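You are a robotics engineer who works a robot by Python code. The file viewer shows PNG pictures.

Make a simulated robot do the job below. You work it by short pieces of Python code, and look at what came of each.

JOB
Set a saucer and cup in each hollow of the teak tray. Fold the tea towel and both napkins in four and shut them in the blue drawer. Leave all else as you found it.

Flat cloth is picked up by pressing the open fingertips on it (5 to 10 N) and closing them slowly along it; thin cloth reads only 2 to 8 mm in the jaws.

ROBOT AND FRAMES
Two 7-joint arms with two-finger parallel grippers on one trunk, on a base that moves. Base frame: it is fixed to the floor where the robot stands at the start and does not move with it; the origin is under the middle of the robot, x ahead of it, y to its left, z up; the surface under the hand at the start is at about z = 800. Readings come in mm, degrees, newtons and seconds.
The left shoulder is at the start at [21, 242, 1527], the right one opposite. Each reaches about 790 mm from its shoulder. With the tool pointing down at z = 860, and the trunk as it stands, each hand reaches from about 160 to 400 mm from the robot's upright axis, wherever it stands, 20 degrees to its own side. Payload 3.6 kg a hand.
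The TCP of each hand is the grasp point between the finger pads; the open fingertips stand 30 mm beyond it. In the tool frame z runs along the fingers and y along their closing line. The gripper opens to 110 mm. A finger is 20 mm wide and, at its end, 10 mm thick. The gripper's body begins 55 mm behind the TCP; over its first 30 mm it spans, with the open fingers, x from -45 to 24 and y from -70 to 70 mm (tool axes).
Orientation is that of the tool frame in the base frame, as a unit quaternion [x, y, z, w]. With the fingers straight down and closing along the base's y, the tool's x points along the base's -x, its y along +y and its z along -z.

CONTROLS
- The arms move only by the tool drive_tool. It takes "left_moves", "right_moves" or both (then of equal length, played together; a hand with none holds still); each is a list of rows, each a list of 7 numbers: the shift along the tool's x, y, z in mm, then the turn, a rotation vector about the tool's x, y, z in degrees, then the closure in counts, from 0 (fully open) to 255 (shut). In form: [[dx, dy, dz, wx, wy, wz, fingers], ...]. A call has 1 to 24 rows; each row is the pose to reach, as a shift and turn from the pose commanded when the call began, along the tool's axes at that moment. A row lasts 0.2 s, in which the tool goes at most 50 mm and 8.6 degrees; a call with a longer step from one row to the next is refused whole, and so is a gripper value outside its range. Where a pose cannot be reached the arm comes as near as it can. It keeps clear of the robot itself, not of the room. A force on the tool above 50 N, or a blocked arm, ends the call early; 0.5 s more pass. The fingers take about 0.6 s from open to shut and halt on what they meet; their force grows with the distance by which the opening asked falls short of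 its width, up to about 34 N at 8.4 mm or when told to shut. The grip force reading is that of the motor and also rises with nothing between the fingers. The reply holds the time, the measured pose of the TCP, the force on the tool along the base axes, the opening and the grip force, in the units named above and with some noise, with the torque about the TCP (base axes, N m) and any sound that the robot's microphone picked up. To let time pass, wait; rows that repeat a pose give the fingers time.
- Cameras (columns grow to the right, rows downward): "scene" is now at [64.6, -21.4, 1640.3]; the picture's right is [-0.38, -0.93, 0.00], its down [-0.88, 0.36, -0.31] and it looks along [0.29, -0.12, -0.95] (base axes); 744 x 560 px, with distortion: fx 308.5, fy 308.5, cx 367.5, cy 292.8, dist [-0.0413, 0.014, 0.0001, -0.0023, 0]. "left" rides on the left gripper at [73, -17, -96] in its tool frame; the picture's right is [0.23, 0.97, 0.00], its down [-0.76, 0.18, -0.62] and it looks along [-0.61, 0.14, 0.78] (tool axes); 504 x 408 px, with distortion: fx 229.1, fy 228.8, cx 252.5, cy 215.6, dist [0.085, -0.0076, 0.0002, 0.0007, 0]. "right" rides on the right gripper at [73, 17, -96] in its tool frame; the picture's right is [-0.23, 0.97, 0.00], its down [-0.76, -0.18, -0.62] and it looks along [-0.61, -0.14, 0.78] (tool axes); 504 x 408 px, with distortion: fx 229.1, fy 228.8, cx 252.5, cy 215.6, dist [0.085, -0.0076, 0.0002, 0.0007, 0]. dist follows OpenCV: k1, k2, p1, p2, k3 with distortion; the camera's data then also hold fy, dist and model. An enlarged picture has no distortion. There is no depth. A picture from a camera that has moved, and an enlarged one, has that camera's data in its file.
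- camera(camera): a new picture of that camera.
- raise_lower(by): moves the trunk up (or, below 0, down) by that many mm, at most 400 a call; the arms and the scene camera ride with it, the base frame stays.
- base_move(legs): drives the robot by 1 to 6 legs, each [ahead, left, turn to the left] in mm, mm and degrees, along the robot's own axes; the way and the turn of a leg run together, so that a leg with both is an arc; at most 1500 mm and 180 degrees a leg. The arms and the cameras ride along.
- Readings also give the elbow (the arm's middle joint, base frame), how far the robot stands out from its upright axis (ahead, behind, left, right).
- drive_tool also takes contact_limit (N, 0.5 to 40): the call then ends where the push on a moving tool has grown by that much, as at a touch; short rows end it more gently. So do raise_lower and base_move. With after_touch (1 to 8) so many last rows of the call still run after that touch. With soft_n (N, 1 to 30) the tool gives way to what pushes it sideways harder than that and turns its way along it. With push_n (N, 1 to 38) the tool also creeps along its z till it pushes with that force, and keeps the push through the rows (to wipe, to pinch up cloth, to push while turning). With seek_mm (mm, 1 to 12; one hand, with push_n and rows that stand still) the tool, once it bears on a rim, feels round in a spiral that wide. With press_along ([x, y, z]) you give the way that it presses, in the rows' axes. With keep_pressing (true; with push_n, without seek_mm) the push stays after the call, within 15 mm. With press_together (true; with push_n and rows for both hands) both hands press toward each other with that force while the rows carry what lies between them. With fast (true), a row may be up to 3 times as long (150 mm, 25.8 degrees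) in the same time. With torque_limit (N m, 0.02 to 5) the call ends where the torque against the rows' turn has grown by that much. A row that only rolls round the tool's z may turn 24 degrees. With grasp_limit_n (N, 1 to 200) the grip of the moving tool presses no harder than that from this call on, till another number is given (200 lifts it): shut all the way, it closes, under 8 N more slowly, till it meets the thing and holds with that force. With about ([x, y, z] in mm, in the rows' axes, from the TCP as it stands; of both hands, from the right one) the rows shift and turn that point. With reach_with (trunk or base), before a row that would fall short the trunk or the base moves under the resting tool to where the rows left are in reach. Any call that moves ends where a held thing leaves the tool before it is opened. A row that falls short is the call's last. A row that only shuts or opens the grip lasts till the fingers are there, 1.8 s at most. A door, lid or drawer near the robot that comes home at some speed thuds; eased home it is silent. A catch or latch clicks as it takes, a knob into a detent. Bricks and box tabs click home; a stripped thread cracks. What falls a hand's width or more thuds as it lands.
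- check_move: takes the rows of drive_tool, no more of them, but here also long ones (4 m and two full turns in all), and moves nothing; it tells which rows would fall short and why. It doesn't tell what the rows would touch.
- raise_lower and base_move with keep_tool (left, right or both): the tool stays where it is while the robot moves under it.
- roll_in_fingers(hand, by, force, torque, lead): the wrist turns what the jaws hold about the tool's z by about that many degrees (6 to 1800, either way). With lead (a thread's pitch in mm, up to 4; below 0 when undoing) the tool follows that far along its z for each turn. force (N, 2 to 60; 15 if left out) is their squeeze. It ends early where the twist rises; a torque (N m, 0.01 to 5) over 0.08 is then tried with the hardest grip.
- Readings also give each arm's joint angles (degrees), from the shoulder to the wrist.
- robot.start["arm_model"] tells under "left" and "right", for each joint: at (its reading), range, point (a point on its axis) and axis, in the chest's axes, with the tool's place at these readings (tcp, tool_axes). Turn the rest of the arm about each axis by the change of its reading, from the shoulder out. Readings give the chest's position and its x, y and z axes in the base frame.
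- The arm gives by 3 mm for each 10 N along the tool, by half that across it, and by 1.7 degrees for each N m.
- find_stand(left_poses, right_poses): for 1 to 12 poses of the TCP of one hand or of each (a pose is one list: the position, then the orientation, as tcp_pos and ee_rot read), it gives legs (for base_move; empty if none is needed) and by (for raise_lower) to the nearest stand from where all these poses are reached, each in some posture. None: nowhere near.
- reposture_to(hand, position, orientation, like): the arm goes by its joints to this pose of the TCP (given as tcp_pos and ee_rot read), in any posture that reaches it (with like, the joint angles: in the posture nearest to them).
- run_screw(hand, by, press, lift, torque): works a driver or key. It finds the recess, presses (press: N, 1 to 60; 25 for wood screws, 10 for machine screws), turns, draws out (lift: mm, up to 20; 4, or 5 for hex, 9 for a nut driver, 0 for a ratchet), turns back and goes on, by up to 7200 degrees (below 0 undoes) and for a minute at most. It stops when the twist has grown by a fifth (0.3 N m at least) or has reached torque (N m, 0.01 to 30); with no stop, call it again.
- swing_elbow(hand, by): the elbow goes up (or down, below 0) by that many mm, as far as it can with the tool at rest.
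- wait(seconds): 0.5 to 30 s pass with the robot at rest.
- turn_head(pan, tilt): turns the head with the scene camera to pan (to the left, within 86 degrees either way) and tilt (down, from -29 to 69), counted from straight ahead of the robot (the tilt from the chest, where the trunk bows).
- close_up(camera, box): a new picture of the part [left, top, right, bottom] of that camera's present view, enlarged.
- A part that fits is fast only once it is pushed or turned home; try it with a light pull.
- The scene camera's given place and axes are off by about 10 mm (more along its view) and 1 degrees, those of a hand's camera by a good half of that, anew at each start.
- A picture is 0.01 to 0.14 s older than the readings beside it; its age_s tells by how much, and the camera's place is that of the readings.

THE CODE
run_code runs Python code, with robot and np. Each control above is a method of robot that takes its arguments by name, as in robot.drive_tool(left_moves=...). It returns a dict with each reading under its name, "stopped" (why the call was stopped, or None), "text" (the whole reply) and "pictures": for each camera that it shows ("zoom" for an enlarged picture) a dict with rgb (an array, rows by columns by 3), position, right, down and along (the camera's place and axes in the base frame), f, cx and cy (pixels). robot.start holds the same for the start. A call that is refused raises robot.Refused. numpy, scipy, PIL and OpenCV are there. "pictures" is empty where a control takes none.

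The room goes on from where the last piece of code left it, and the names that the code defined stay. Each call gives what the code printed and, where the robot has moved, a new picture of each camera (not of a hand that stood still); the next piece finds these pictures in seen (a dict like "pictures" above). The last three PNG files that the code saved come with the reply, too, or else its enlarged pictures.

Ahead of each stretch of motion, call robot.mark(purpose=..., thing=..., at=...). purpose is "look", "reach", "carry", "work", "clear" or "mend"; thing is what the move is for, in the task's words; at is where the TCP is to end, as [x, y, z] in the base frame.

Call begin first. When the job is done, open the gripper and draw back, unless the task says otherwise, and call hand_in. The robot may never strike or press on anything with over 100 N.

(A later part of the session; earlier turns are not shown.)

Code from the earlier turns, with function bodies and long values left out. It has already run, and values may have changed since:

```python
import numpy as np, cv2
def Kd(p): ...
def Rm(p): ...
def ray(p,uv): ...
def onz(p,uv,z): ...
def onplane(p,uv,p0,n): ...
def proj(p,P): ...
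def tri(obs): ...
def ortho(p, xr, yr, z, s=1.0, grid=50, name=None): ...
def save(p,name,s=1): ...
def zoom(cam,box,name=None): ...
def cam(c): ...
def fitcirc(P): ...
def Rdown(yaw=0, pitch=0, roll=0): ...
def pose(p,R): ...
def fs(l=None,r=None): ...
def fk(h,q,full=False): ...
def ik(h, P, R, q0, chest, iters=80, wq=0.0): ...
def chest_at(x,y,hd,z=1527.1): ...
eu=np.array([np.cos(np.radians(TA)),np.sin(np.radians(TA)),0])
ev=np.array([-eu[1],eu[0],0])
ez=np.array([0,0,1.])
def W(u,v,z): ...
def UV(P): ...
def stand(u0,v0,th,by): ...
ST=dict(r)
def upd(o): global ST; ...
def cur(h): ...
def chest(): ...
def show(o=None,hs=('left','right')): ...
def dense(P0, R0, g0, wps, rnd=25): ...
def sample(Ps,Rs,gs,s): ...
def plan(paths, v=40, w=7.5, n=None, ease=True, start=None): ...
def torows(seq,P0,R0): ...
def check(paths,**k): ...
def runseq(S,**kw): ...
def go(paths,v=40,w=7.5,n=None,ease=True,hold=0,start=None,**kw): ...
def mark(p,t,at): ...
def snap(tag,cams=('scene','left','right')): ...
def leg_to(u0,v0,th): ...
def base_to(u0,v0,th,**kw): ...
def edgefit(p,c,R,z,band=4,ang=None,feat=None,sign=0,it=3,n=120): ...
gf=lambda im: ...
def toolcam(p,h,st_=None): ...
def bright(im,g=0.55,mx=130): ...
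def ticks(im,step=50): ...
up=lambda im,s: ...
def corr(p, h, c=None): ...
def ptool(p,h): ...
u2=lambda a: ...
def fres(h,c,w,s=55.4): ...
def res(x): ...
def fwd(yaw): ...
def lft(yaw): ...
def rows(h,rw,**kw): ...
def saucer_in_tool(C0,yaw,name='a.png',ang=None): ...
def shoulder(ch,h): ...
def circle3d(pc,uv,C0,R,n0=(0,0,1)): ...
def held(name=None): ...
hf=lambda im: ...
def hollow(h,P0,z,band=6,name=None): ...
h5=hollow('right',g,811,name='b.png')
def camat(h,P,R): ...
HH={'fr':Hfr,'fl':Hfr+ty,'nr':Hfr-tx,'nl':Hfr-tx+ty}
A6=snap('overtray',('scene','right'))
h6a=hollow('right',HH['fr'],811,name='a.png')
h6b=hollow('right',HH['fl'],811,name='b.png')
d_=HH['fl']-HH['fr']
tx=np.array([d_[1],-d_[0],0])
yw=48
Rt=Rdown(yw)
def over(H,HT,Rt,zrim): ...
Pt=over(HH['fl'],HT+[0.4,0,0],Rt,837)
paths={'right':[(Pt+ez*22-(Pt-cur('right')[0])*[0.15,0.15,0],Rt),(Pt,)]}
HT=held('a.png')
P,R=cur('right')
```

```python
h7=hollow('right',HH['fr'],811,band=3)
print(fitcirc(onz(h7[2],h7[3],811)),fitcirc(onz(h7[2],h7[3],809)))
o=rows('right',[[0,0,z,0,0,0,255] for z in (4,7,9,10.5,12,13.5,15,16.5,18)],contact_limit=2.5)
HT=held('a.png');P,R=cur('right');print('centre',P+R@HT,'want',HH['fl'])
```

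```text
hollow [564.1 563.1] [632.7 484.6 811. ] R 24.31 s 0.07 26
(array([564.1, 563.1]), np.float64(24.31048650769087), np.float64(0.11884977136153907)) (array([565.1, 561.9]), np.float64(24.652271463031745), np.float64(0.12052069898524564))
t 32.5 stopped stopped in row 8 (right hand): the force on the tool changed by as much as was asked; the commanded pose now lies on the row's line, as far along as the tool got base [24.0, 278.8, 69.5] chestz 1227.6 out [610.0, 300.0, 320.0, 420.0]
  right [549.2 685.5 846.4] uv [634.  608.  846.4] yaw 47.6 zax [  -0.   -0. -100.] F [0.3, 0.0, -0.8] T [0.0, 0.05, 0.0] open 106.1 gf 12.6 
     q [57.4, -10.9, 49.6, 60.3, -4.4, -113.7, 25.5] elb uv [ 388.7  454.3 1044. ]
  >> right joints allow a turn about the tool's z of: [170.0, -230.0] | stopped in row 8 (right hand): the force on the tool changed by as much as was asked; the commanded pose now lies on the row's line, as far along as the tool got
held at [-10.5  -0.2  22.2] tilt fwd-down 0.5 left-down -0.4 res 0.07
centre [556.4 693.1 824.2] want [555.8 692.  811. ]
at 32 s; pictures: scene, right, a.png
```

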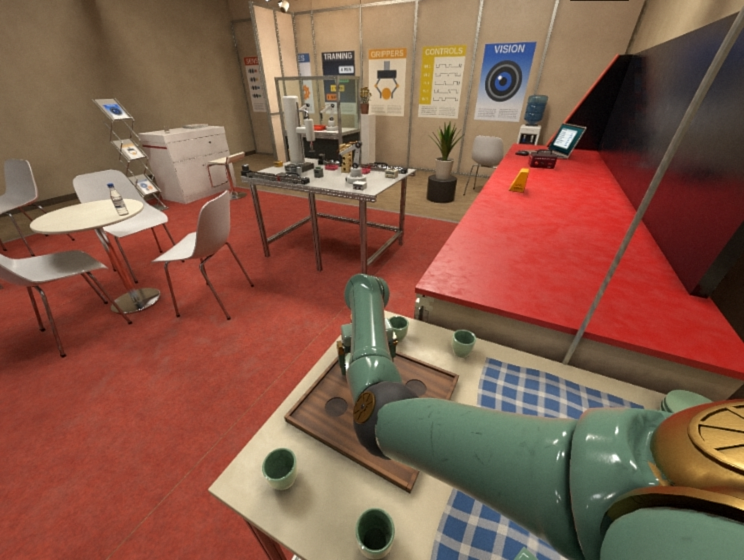

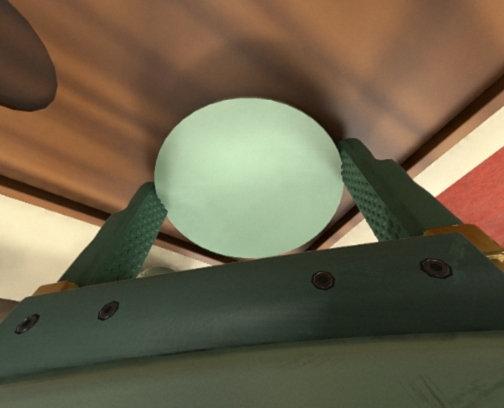

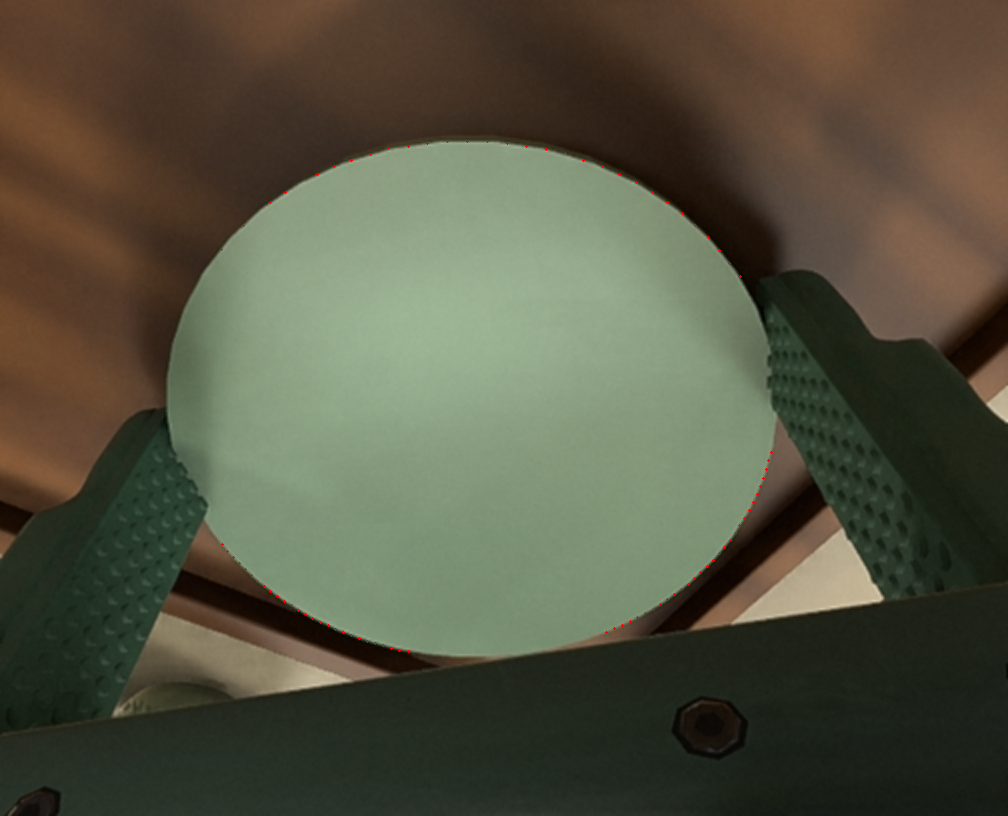

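```python
def release_and_go(wps,thing,v,back=14):
    P,R=cur('right');yaw=np.degrees(np.arctan2(-R[0,1],R[1,1]))
    mark('clear','saucer',P-fwd(yaw)*back+ez*20)
    o=rows('right',[[0,0,0,0,0,0,0]])
    mark('reach',thing,wps[-1][0])
    paths={'right':[(P-fwd(yaw)*back+ez*3,R,0),(P-fwd(yaw)*(back+10)+ez*25,R,0)]+wps}
    t=check(paths,v=[9,20]+v)
    if 'every row' in t: return go(paths,v=[9,20]+v)
ys=5
S2=np.array([800.7,30.7,842.5])
o=release_and_go([(W(640,500,905),Rdown(40)),(S2-fwd(ys)*42+ez*48,Rdown(ys))],'saucer',[40,45])
def stackfit(C0,yaw,name='a.png'):
    p=zoom('right',[100,70,420,290]);pc=corr(p,'right')
    ang=yaw+np.r_[np.arange(50,310,3)]
    c,R2,s,e=edgefit(pc,C0,55.08,C0[2],band=7,ang=ang,feat=gf,sign=-1,it=3)
    zc=pc['position'][2];z2=zc-(zc-C0[2])*55.08/R2
    C=np.r_[fitcirc(onz(pc,e,z2))[0],z2]
    P,R=cur('right');print('rim',C,'%.2f'%s,'in tool',R.T@(C-P))
    im=up(p['rgb'],2)
    for q_ in e: cv2.circle(im,(int(round(q_[0]*2+.5)),int(round(q_[1]*2+.5))),2,(255,0,0),-1)
    save(im,name);return C
C2=stackfit(S2,ys)
zs=zoom('scene',[270,320,480,500],'b.png')
```

```text
t 33.3 stopped None base [24.0, 278.8, 69.5] chestz 1227.6 out [610.0, 300.0, 320.0, 420.0]
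  right [548.9 685.7 846.5] uv [633.7 608.2 846.5] yaw 47.6 zax [  -0.   -0. -100.] F [-0.1, 0.2, -0.3] T [-0.03, 0.0, 0.0] open 110.0 gf 0.0 
     q [57.4, -11.0, 49.6, 60.3, -4.5, -113.8, 25.6] elb uv [ 388.7  454.3 1044. ]
  >> right joints allow a turn about the tool's z of: [170.0, -230.0]
20 rows: every row is in reach
t 37.7 stopped None base [24.0, 278.9, 69.5] chestz 1227.6 out [340.0, 300.0, 320.0, 830.0]
  right [760.1  26.5 889.4] uv [757.1 -72.9 889.4] yaw 5.0 zax [  -0.    0. -100.] F [-0.4, -0.3, 0.0] T [0.02, -0.04, 0.0] open 110.0 gf 0.1 
     q [23.2, 50.8, 108.6, 56.2, 12.5, -124.7, -1.5] elb uv [ 551.7  129.3 1055. ]
  >> right joints allow a turn about the tool's z of: [200.0, -200.0]
rim [800.5  31.3 842.8] 0.08 in tool [-40.7   1.1  46.5]
at 38 s; pictures: scene, right, a.png, b.png
```

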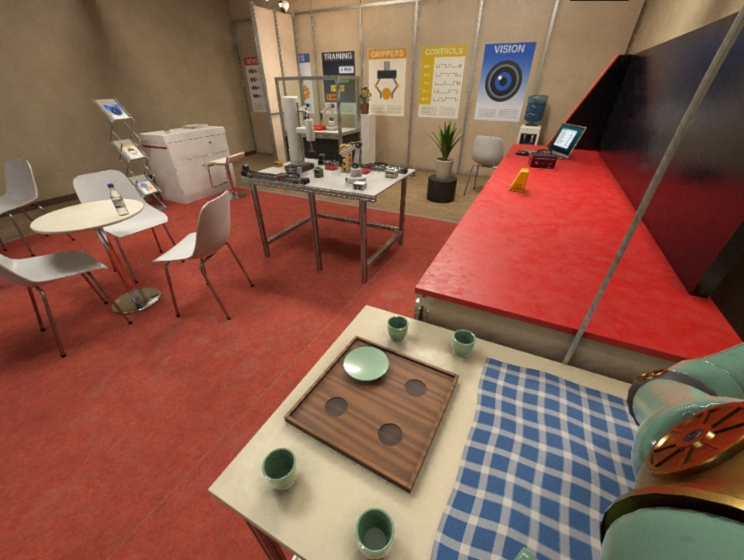

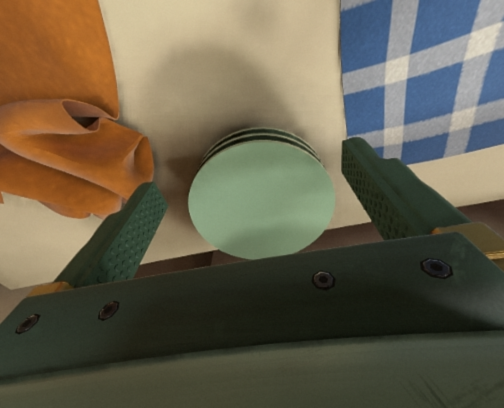

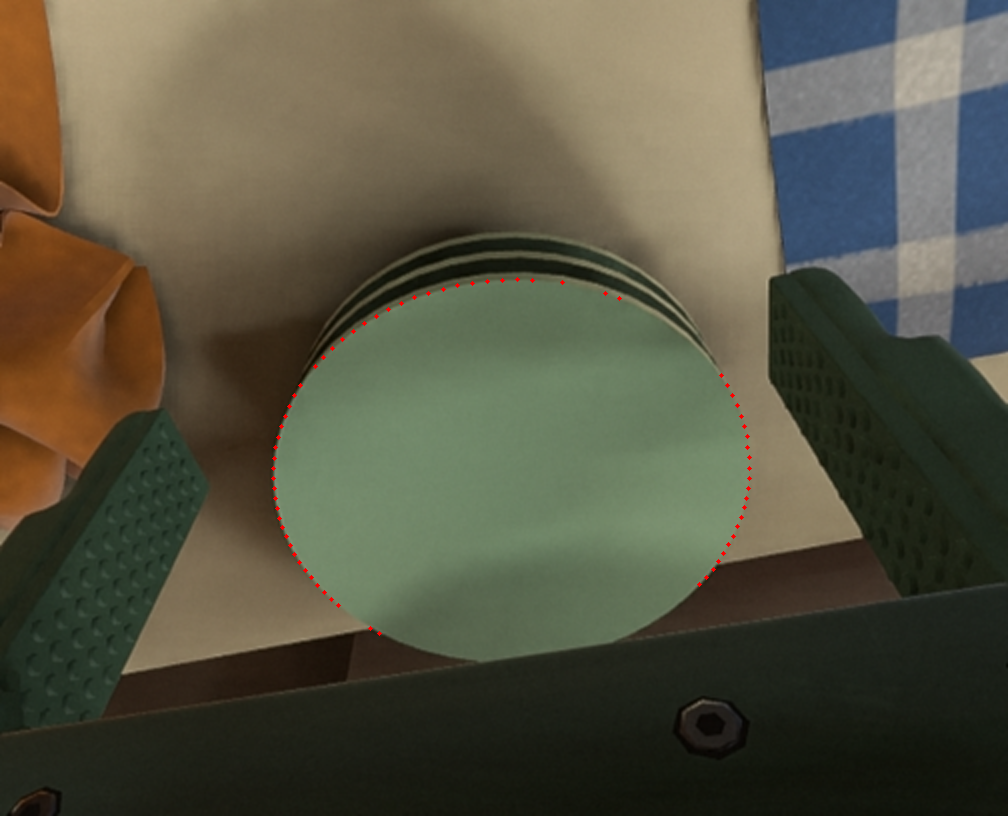

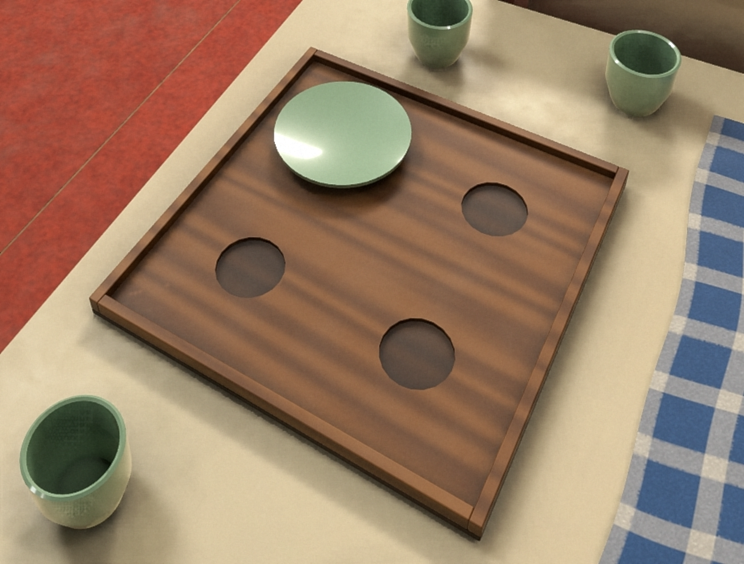

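```python
def take(C,depth=21.4,xin=-2):
    P,R=cur('right');yaw=np.degrees(np.arctan2(-R[0,1],R[1,1]));t=R.T@(C-P)
    dx=t[0]-xin;dy=t[1]+0.5;dz=t[2]-depth;x1=t[0]+30
    mark('reach','saucer',P+R@[dx,dy,dz])
    rw=[[x1*0.3,dy*.6,dz*0.45],[x1*0.6,dy,dz*0.85],[x1,dy,dz],[x1-9,dy,dz],[x1-16,dy,dz],[x1-22,dy,dz],[(x1-22+dx)/2,dy,dz],[dx,dy,dz]]
    o=rows('right',[r_+[0,0,0,0] for r_ in rw])
    return saucer_in_tool(C,yaw,'a.png')
C=take(C2)
```

```text
t 39.6 stopped None base [24.0, 278.8, 69.5] chestz 1227.6 out [340.0, 300.0, 320.0, 860.0]
  right [798.3  31.7 863.4] uv [795.6 -72.8 863.4] yaw 5.2 zax [   0.    0. -100.] F [0.0, 0.0, 0.0] T [-0.02, 0.01, -0.01] open 110.0 gf 0.1 
     q [13.9, 59.9, 107.1, 29.8, 11.5, -106.0, -0.2] elb uv [ 557.3   87.9 1092.8]
  >> right joints allow a turn about the tool's z of: [180.0, -180.0]
[800.8  31.4 842.9] 0.08 in tool [-2.5 -0.5 20.5]
at 40 s; pictures: scene, right, a.png
```

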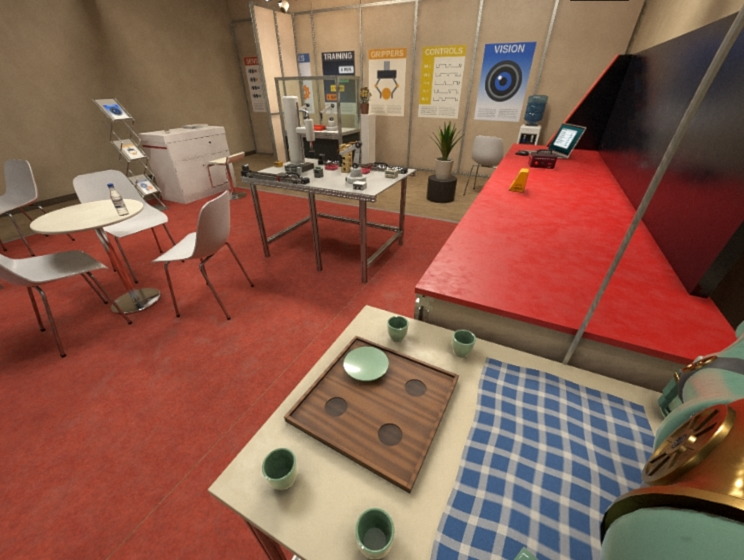

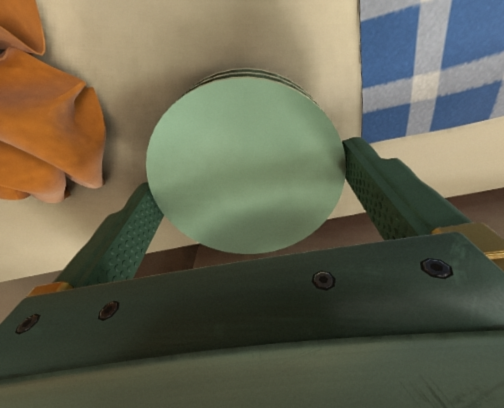

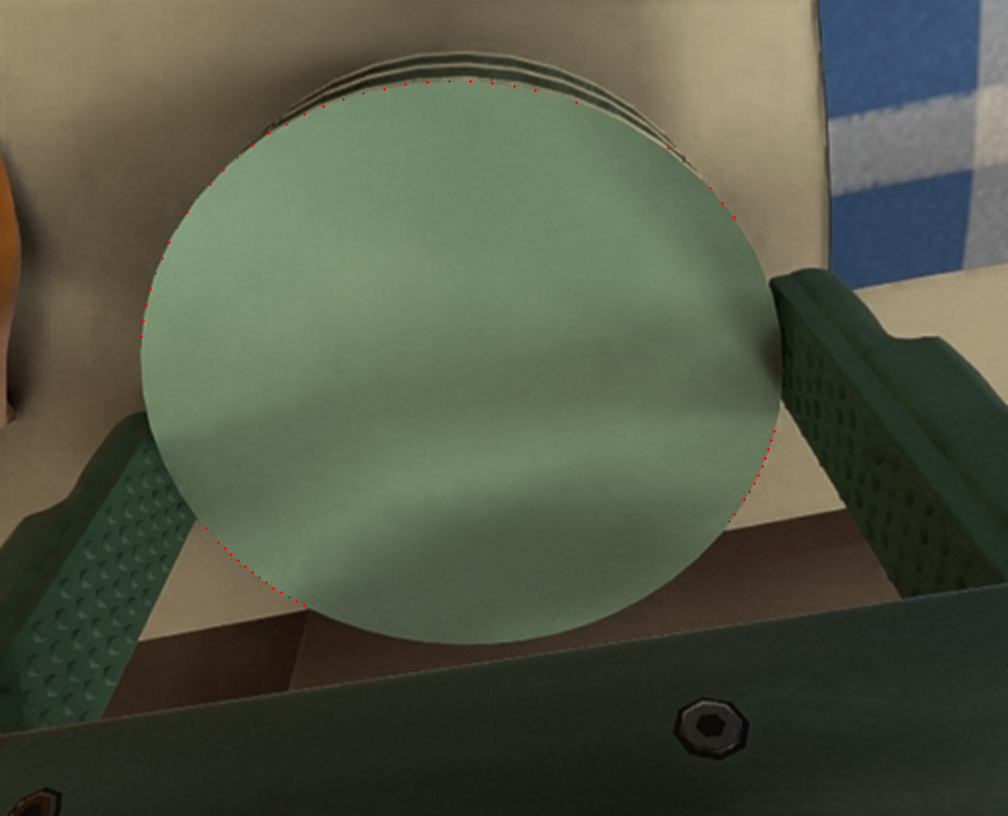

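```python
def held(name=None,guess=None):
    P,R=cur('right');yaw=np.degrees(np.arctan2(-R[0,1],R[1,1]))
    p=zoom('right',[100,60,420,290]);pc=corr(p,'right');C0=P+R@(guess if guess is not None else np.array([-2.5,-0.5,21]))
    c,R2,s,e=edgefit(pc,C0,55.08,C0[2],band=5,ang=yaw+np.r_[np.arange(-30,80,2),np.arange(115,245,3),np.arange(280,330,2)],feat=gf,sign=-1,it=1)
    C,n,s=circle3d(pc,e,C0,55.08)
    print('held at',R.T@(C-P),'centre',C,'tilt fwd-down %.1f left-down %.1f'%(np.degrees(np.arcsin(n@fwd(yaw))),np.degrees(np.arcsin(n@lft(yaw)))),'res %.2f'%s)
    if name:
        im=up(p['rgb'],2)
        for q_ in e: cv2.circle(im,(int(round(q_[0]*2+.5)),int(round(q_[1]*2+.5))),1,(255,0,0),-1)
        save(im,name)
    return R.T@(C-P)
o=rows('right',[[0,0,0,0,0,0,255]],grasp_limit_n=15)
HT=held()
P,R=cur('right');Rt=Rdown(48);Pt=over(HH['fr'],HT,Rt,838)
paths={'right':[(P+ez*18,R),(P+ez*32-eu*25+ev*25,R),(Pt+ez*35-ev*40+eu*8,Rt),(Pt+ez*15,Rt),(Pt,Rt)]};v=[10,25,42,25,14]
t=check(paths,v=v)
if 'every row' in t and 104<ST['right_opening']<109:
    mark('carry','saucer',Pt-ez*14)
    o=go(paths,v=v);HT=held('a.png');print(HH['fr'])
```

```text
t 40.2 stopped None base [24.0, 278.8, 69.5] chestz 1227.6 out [340.0, 300.0, 320.0, 860.0]
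  right [797.8  31.4 863.8] uv [795.1 -73.  863.8] yaw 5.2 zax [   0.    0. -100.] F [0.0, 0.1, 0.1] T [-0.03, 0.02, -0.01] open 105.8 gf 12.5 
     q [14.0, 59.8, 107.2, 30.3, 11.5, -106.4, -0.2] elb uv [ 557.3   88.1 1092. ]
  >> right joints allow a turn about the tool's z of: [180.0, -180.0]
held at [-2.5 -0.6 20.6] centre [800.3  31.1 843.2] tilt fwd-down 0.1 left-down -0.2 res 0.07
20 rows: every row is in reach
t 45.2 stopped None base [24.0, 278.8, 69.5] chestz 1227.8 out [510.0, 300.0, 320.0, 470.0]
  right [563.3 560.9 860.6] uv [631.7 482.6 860.6] yaw 47.9 zax [  -0.    0. -100.] F [-0.2, -0.1, -1.0] T [0.0, -0.02, 0.0] open 105.8 gf 13.0 
     q [48.5, -16.0, 56.9, 92.0, 2.8, -128.8, 11.3] elb uv [ 349.8  434.9 1009. ]
  >> right joints allow a turn about the tool's z of: [210.0, -250.0]
held at [-2.7 -0.2 20.3] centre [565.2 562.8 840.2] tilt fwd-down 0.3 left-down -0.3 res 0.09
[564.6 561.5 811. ]
at 45 s; pictures: scene, right, a.png
```

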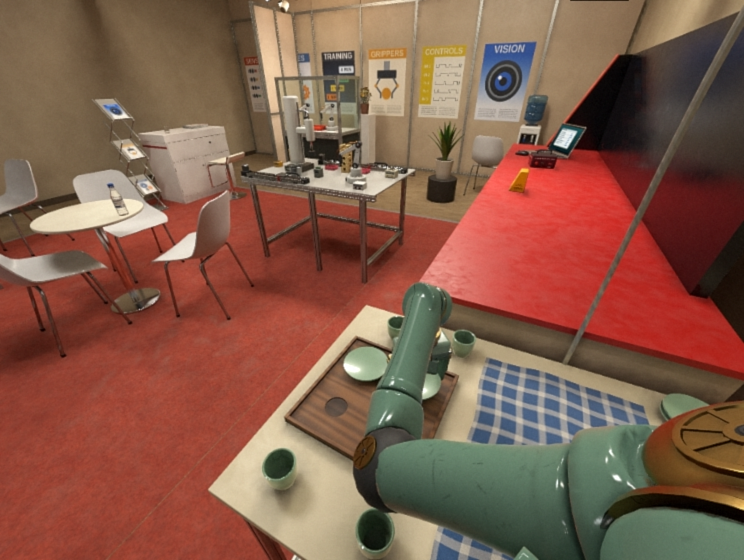

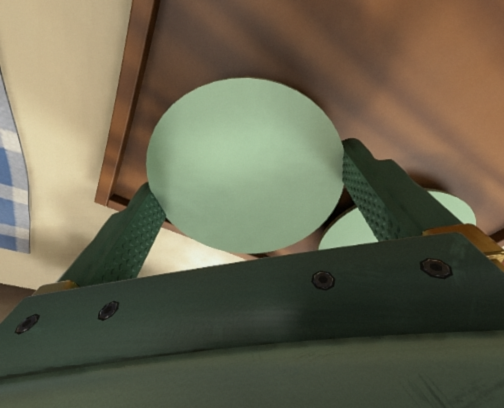

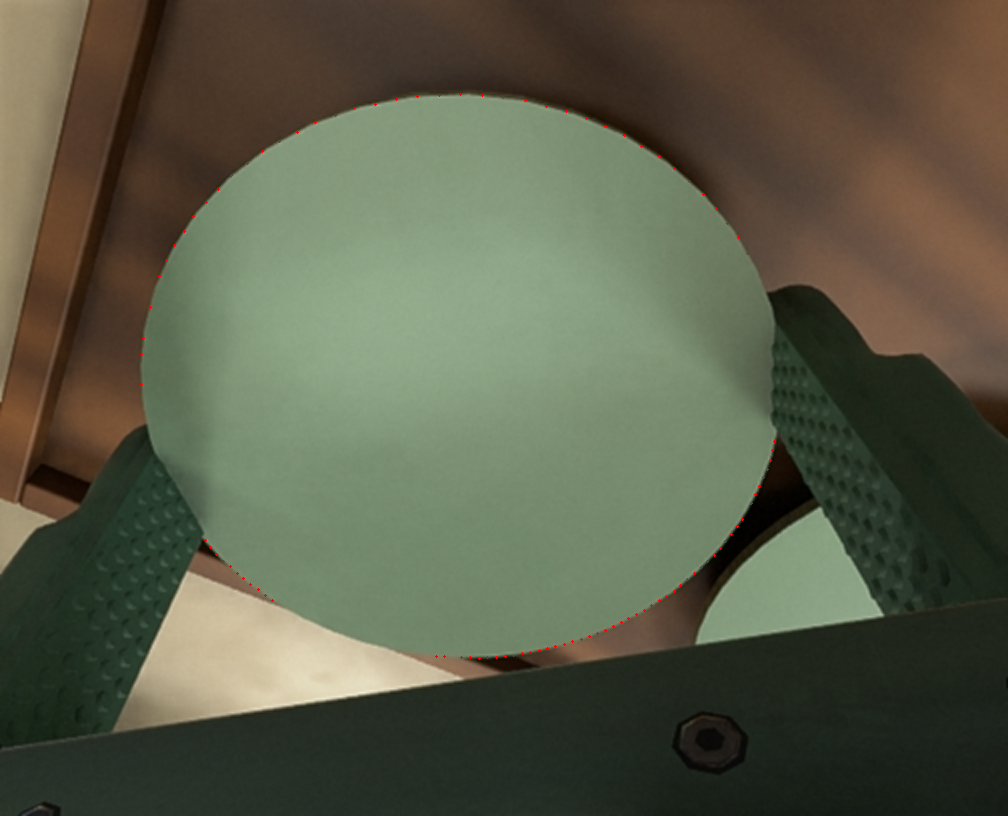

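```python
pn=corr(cam('right'),'right');p6=corr(A6['right'],'right')
print(tri([(pn,(95.5,202.5)),(p6,(86.5,130.5))]),onz(pn,(95.5,202.5),821),onz(p6,(86.5,130.5),821))
def setdown(H,HT):
    P,R=cur('right');C=P+R@HT;d=R.T@np.array([H[0]-C[0],H[1]-C[1],0]);dz=C[2]-824
    zs=[z for z in (dz-11,dz-6) if z>1]+[dz-3.5,dz-2,dz-0.5,dz+1,dz+2.5,dz+4]
    o=rows('right',[[d[0],d[1],z,0,0,0,255] for z in zs],contact_limit=2.5)
    return held('a.png',HT)
HT=setdown(HH['fr']+[0,0.4,0],HT)
```

```text
(array([647.5, 489.4, 817.8]), [0.41556594516819856, 0.4155659451682001]) [643.7 490.6 821. ] [645.9 490.6 821. ]
t 47.2 stopped stopped in row 8 (right hand): the force on the tool changed by as much as was asked; the commanded pose now lies on the row's line, as far along as the tool got base [24.0, 278.8, 69.5] chestz 1227.8 out [510.0, 300.0, 320.0, 470.0]
  right [563.6 559.9 844.4] uv [631.9 481.5 844.4] yaw 47.9 zax [  -0.    0. -100.] F [0.0, 0.1, -1.0] T [-0.01, 0.01, -0.01] open 105.8 gf 12.3 
     q [46.7, -15.4, 56.6, 90.3, 3.1, -126.1, 11.0] elb uv [ 348.8  428.1 1001.8]
  >> right joints allow a turn about the tool's z of: [210.0, -240.0] | stopped in row 8 (right hand): the force on the tool changed by as much as was asked; the commanded pose now lies on the row's line, as far along as the tool got
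held at [-2.5  0.1 20. ] centre [565.1 561.8 824.4] tilt fwd-down 0.2 left-down -0.1 res 0.06
at 47 s; pictures: scene, right, a.png
```

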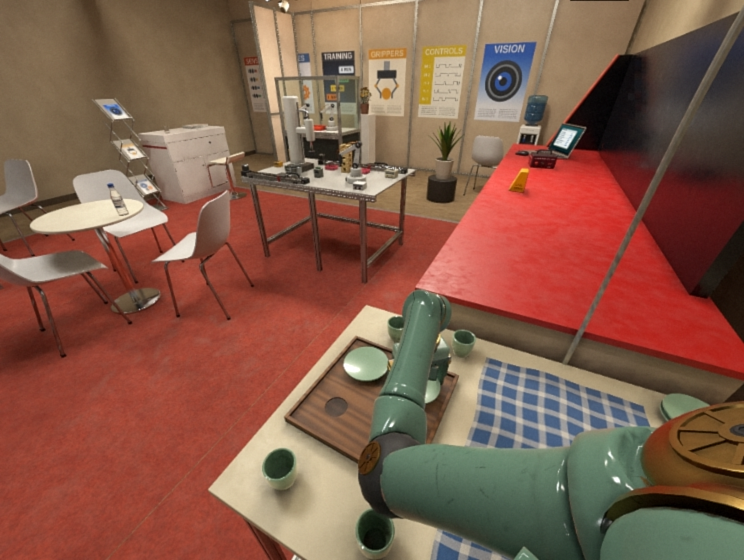

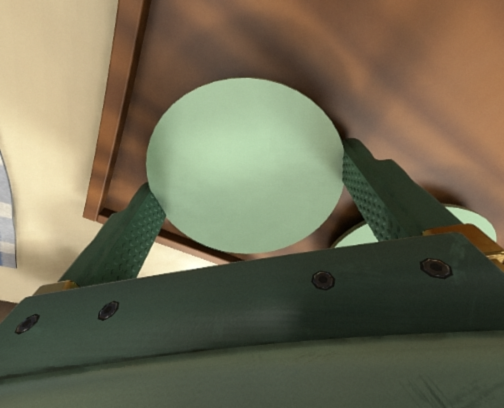

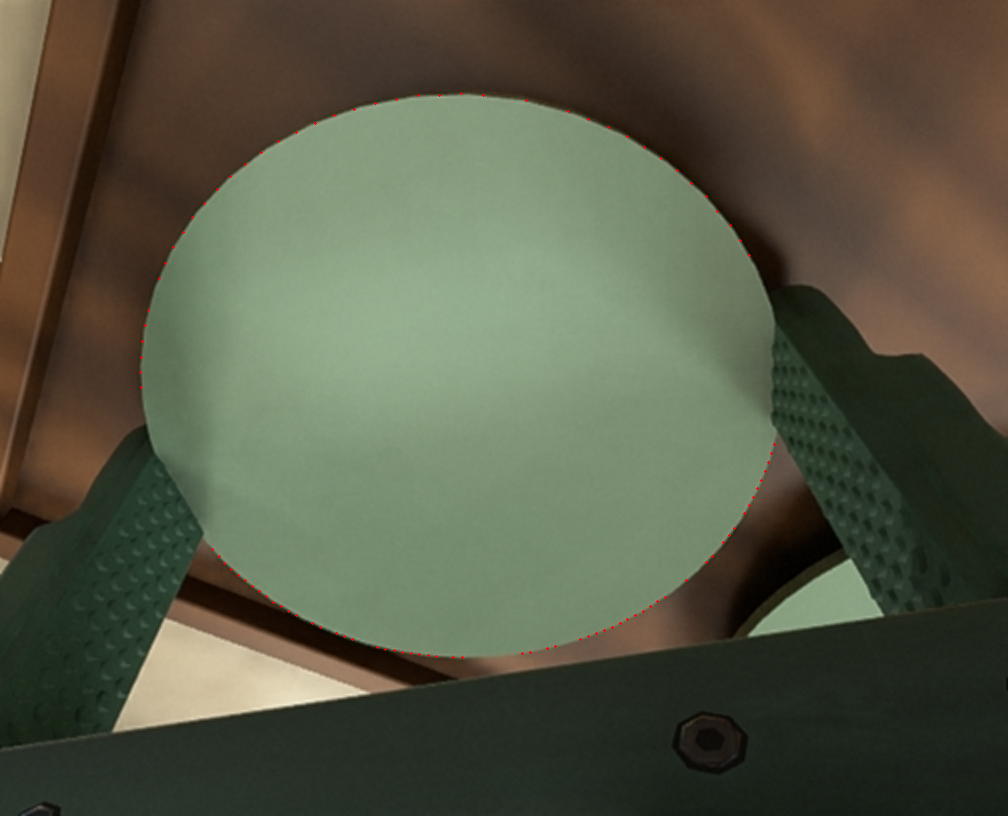

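```python
def release_and_go(wps,thing,v):
    P,R=cur('right');yaw=np.degrees(np.arctan2(-R[0,1],R[1,1]))
    paths={'right':[(P-fwd(yaw)*9+ez*7,R,0),(P-fwd(yaw)*16+ez*28,R,0)]+wps}
    t=check(paths,v=[7,18]+v)
    if 'every row' not in t: return
    mark('clear','saucer',P-fwd(yaw)*16+ez*28)
    o=rows('right',[[0,0,0,0,0,0,0]])
    mark('reach',thing,wps[-1][0])
    return go(paths,v=[7,18]+v)
S3=np.array([800.5,31.3,831.2])
o=release_and_go([(W(640,420,895),Rdown(42)),(S3-fwd(ys)*42+ez*52,Rdown(ys))],'saucer',[35,45])
C3=stackfit(S3,ys)
zs=zoom('scene',[270,320,480,500],'b.png')
```

```text
18 rows: every row is in reach
t 47.8 stopped None base [24.0, 278.8, 69.5] chestz 1227.8 out [510.0, 300.0, 320.0, 470.0]
  right [562.7 559.6 844. ] uv [630.9 481.4 844. ] yaw 47.9 zax [  -0.    0. -100.] F [0.0, -0.2, -0.2] T [0.03, 0.0, -0.01] open 110.0 gf 0.1 
     q [46.6, -15.5, 56.5, 90.4, 3.1, -126.0, 10.9] elb uv [ 348.7  427.2 1001.1]
  >> right joints allow a turn about the tool's z of: [210.0, -240.0]
t 51.8 stopped None base [24.0, 278.9, 69.5] chestz 1227.2 out [340.0, 300.0, 320.0, 830.0]
  right [758.8  27.7 883.3] uv [755.9 -71.6 883.3] yaw 4.9 zax [  -0.    0. -100.] F [-0.5, 0.0, 0.1] T [-0.01, -0.05, -0.01] open 110.0 gf 0.2 
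     q [21.7, 49.9, 108.1, 56.3, 14.6, -124.5, -0.5] elb uv [ 547.2  126.8 1050.1]
  >> right joints allow a turn about the tool's z of: [200.0, -200.0]
rim [800.4  31.2 830.8] 0.08 in tool [-41.8  -0.3  52.5]
at 52 s; pictures: scene, right, a.png, b.png
```

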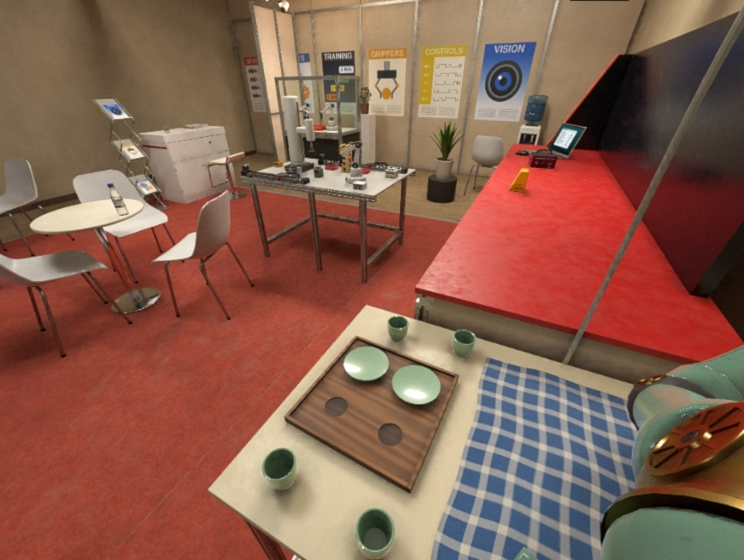

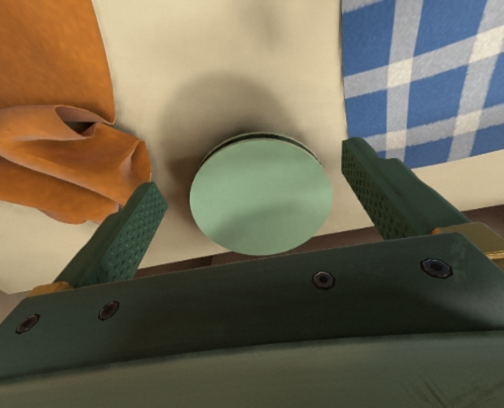

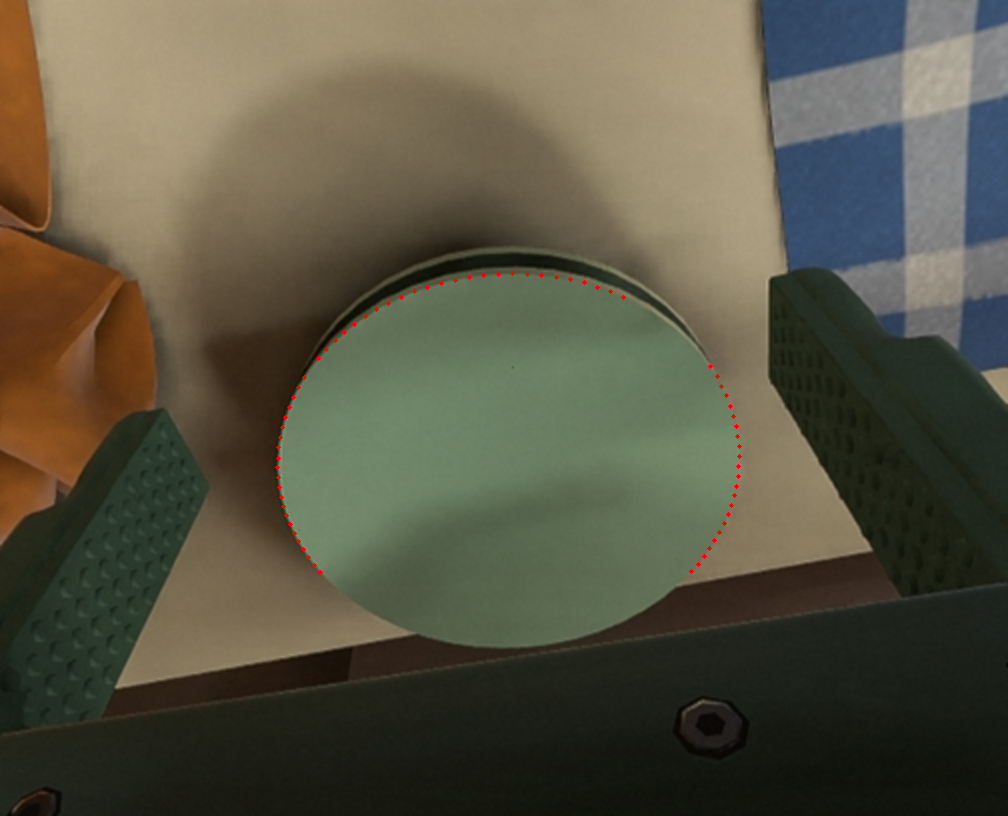

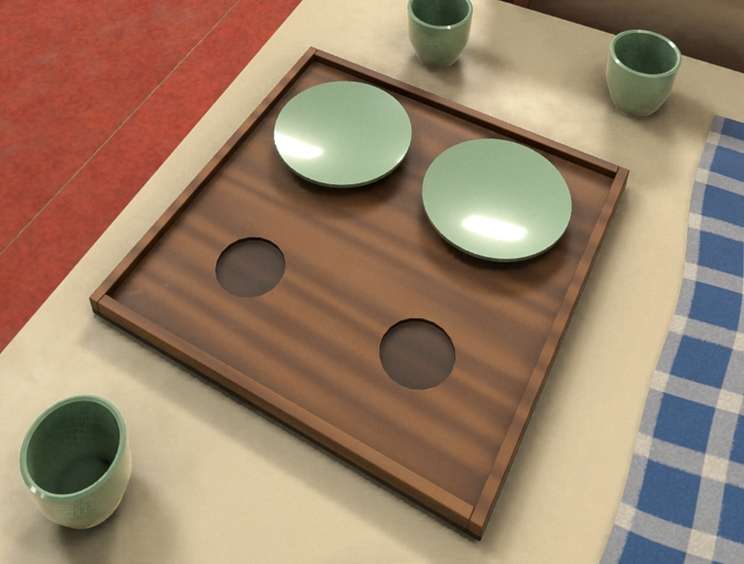

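```python
C=take(C3,depth=22.0)
for u,v,z,yw in [(540,528,905,36),(535,535,905,45),(545,545,905,48),(530,540,905,40)]:
    c_=camat('right',W(u,v,z),Rdown(yw));print(u,v,z,yw,{k:proj(c_,HH[k]).round() for k in ('nr','nl')})
```

```text
t 53.8 stopped None base [24.0, 278.8, 69.5] chestz 1227.2 out [340.0, 300.0, 320.0, 870.0]
  right [798.4  30.9 853.1] uv [795.6 -73.6 853.1] yaw 5.0 zax [  -0.    0. -100.] F [-0.2, 0.0, -0.1] T [0.02, -0.02, 0.0] open 110.0 gf 0.1 
     q [10.6, 61.0, 106.4, 25.0, 13.4, -102.2, -0.2] elb uv [ 556.3   80.2 1097.9]
  >> right joints allow a turn about the tool's z of: [180.0, -180.0]
[801.1  31.2 830.9] 0.09 in tool [-2.7 -0.  22.2]
540 528 905 36 {'nr': array([209.,  69.]), 'nl': array([372., 132.])}
535 535 905 45 {'nr': array([208.,  66.]), 'nl': array([353., 153.])}
545 545 905 48 {'nr': array([202.,  36.]), 'nl': array([350., 143.])}
530 540 905 40 {'nr': array([194.,  76.]), 'nl': array([348., 148.])}
at 54 s; pictures: scene, right, a.png
```

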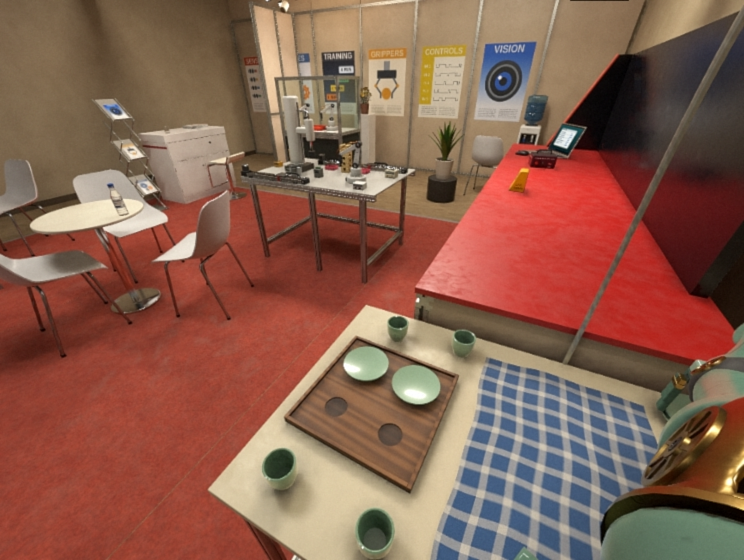

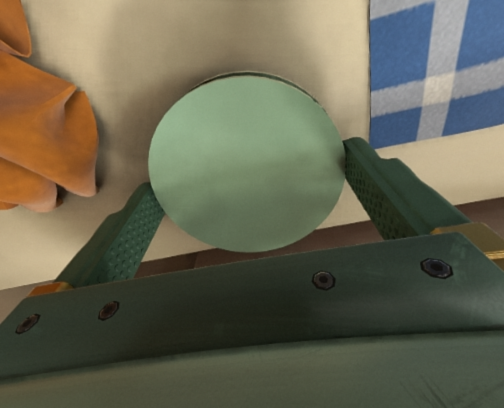

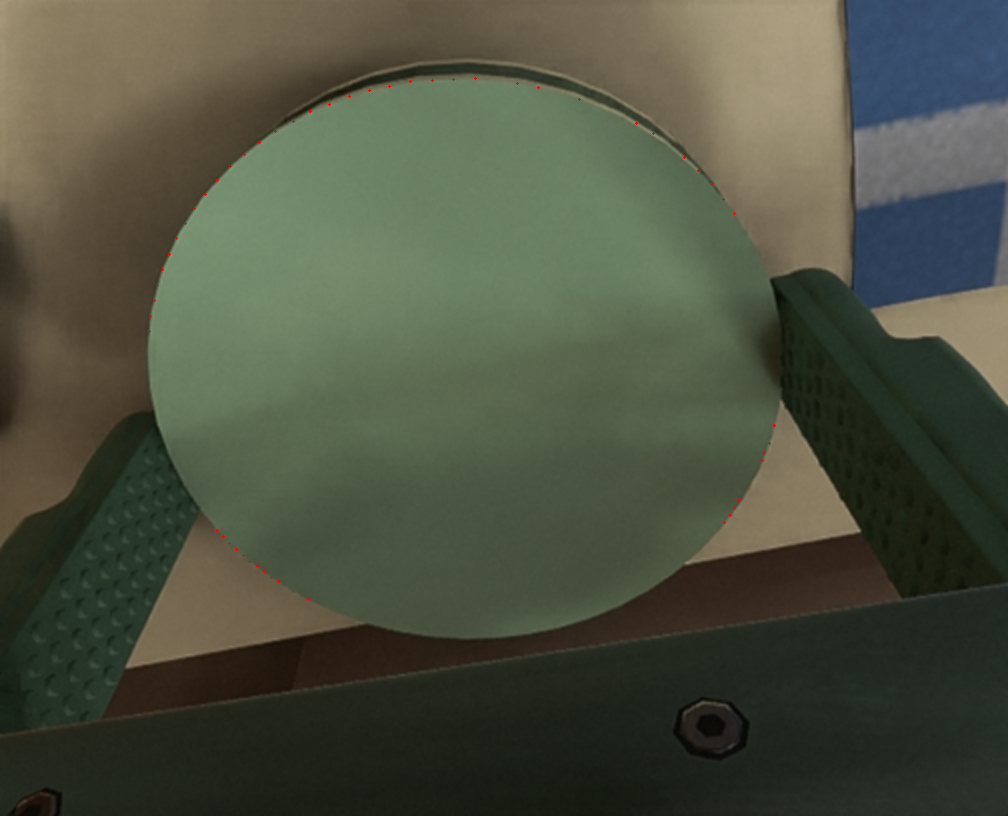

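```python
o=rows('right',[[0,0,0,0,0,0,255]],grasp_limit_n=15)
HT=held(guess=np.array([-2.7,-0.3,22]))
P,R=cur('right')
paths={'right':[(P+ez*18,R),(P+ez*32-eu*20+ev*28,R),(W(660,330,890),Rdown(32)),(W(552,535,893),Rdown(42))]};v=[10,25,42,40]
t=check(paths,v=v)
if 'every row' in t and 104<ST['right_opening']<109:
    mark('carry','saucer',HH['nl']+ez*35)
    o=go(paths,v=v);HT=held(None,HT)
    ha=hollow('right',HH['nr'],810.5,band=4,name='a.png');hb=hollow('right',HH['nl'],810.5,band=4,name='b.png');print(HH)
```

```text
t 54.7 stopped None base [24.0, 278.8, 69.5] chestz 1227.2 out [340.0, 300.0, 320.0, 870.0]
  right [798.6  31.  852.8] uv [795.8 -73.5 852.8] yaw 5.0 zax [  -0.    0. -100.] F [-0.4, -0.6, 0.5] T [0.05, 0.0, 0.0] open 108.4 gf 13.1 
     q [10.3, 61.3, 106.4, 24.2, 13.4, -101.6, -0.3] elb uv [ 556.1   79.1 1099.9]
  >> right joints allow a turn about the tool's z of: [180.0, -180.0]
held at [-2.9 -0.6 21.8] centre [801.6  30.7 831. ] tilt fwd-down 0.0 left-down -0.1 res 0.06
20 rows: every row is in reach
t 57.7 stopped stopped in row 6 (right hand): the held thing left the tool; the commanded pose is now the measured one base [24.0, 278.8, 69.5] chestz 1228.4 out [340.0, 300.0, 320.0, 780.0]
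  right [746.  121.1 884.8] uv [755.4  22.7 884.8] yaw 9.8 zax [   0.    0. -100.] F [0.2, 0.2, 0.1] T [-0.02, 0.03, 0.0] open 92.6 gf 0.1 
     q [-36.3, 47.9, 63.2, 74.5, 95.4, -112.6, 45.8] elb uv [ 467.    -8.9 1078.1]
  >> right joints allow a turn about the tool's z of: [130.0, -210.0] | stopped in row 6 (right hand): the held thing left the tool; the commanded pose is now the measured one
held at [-3.2 -0.7 22.6] centre [749.4 121.  862.2] tilt fwd-down 2.8 left-down 0.5 res 2.03
{'fr': array([564.6, 561.5, 811. ]), 'fl': array([555.8, 692. , 811. ]), 'nr': array([434.1, 552.7, 811. ]), 'nl': array([425.3, 683.2, 811. ])}
at 58 s; pictures: scene, right, 168_zoom.png, 171_zoom.png
```

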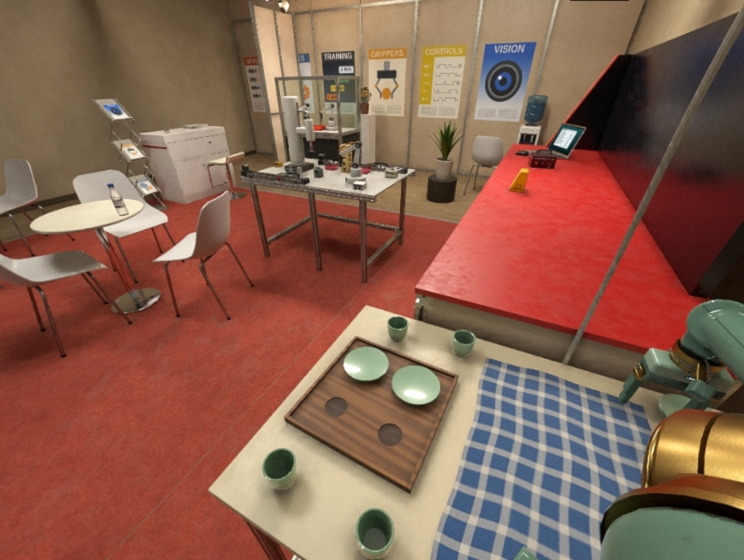

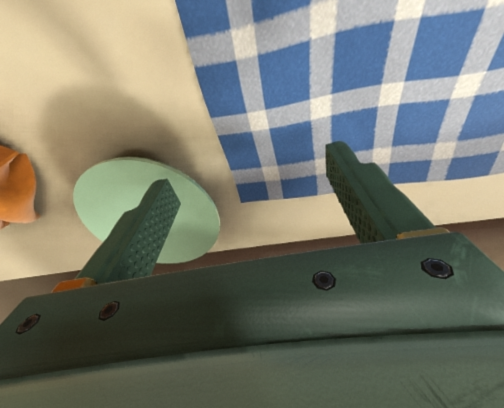

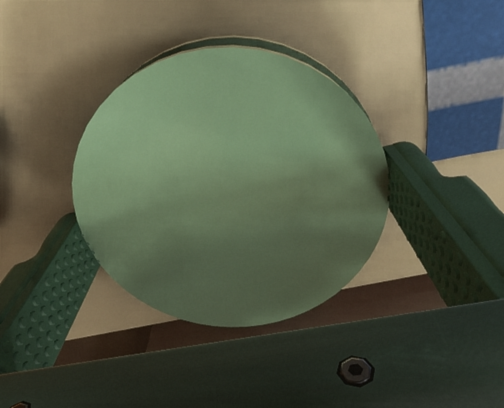

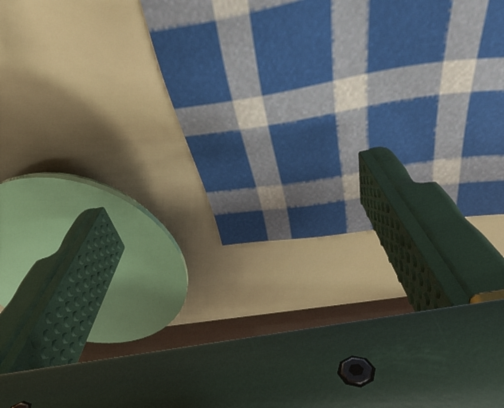

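```python
print(ST['text'])
pz=zoom('right',[50,130,250,290]);save(pz,'a.png',2)
zs=zoom('scene',[620,360,744,450],'b.png')
```

```text
time_s: 57.7
left_tcp_pos: [21.7, 584.3, 729.9]
left_ee_rot: [-0.129, 0.992, 0.0, 0.001]
left_force: [0.0, -0.2, 0.1]
left_wrist_torque: [0.02, 0.0, 0.0]
left_opening: 110.0
left_finger_force: 0.0
left_joint angles: [-2.8, 5.7, -30.2, 107.7, 40.8, -119.3, 16.5]
left_elbow: [-205.1, 402.9, 915.1]
right_tcp_pos: [746.0, 121.1, 884.8]
right_ee_rot: [-0.085, 0.996, 0.001, 0.002]
right_force: [0.2, 0.2, 0.1]
right_wrist_torque: [-0.02, 0.03, 0.0]
right_opening: 92.6
right_finger_force: 0.1
right_joint angles: [-36.3, 47.9, 63.2, 74.5, 95.4, -112.6, 45.8]
right_elbow: [464.2, 52.1, 1078.1]
right joints allow a turn about the tool's z of: [130.0, -210.0]
trunk travel left (down, up): [-342.0, 421.0]
robot x, y, heading: [24.0, 278.8, 69.5]
stands out: [340.0, 300.0, 320.0, 780.0]
chest position: [39.0, 317.5, 1228.4]
chest axes: [[0.3483, 0.9306, -0.1128], [-0.9365, 0.3506, 0.0002], [0.0397, 0.1055, 0.9936]]
head pan, tilt: [-34.9, 34.9]
stopped in row 6 (right hand): the held thing left the tool; the commanded pose is now the measured one
at 60 s; pictures: a.png, b.png
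```

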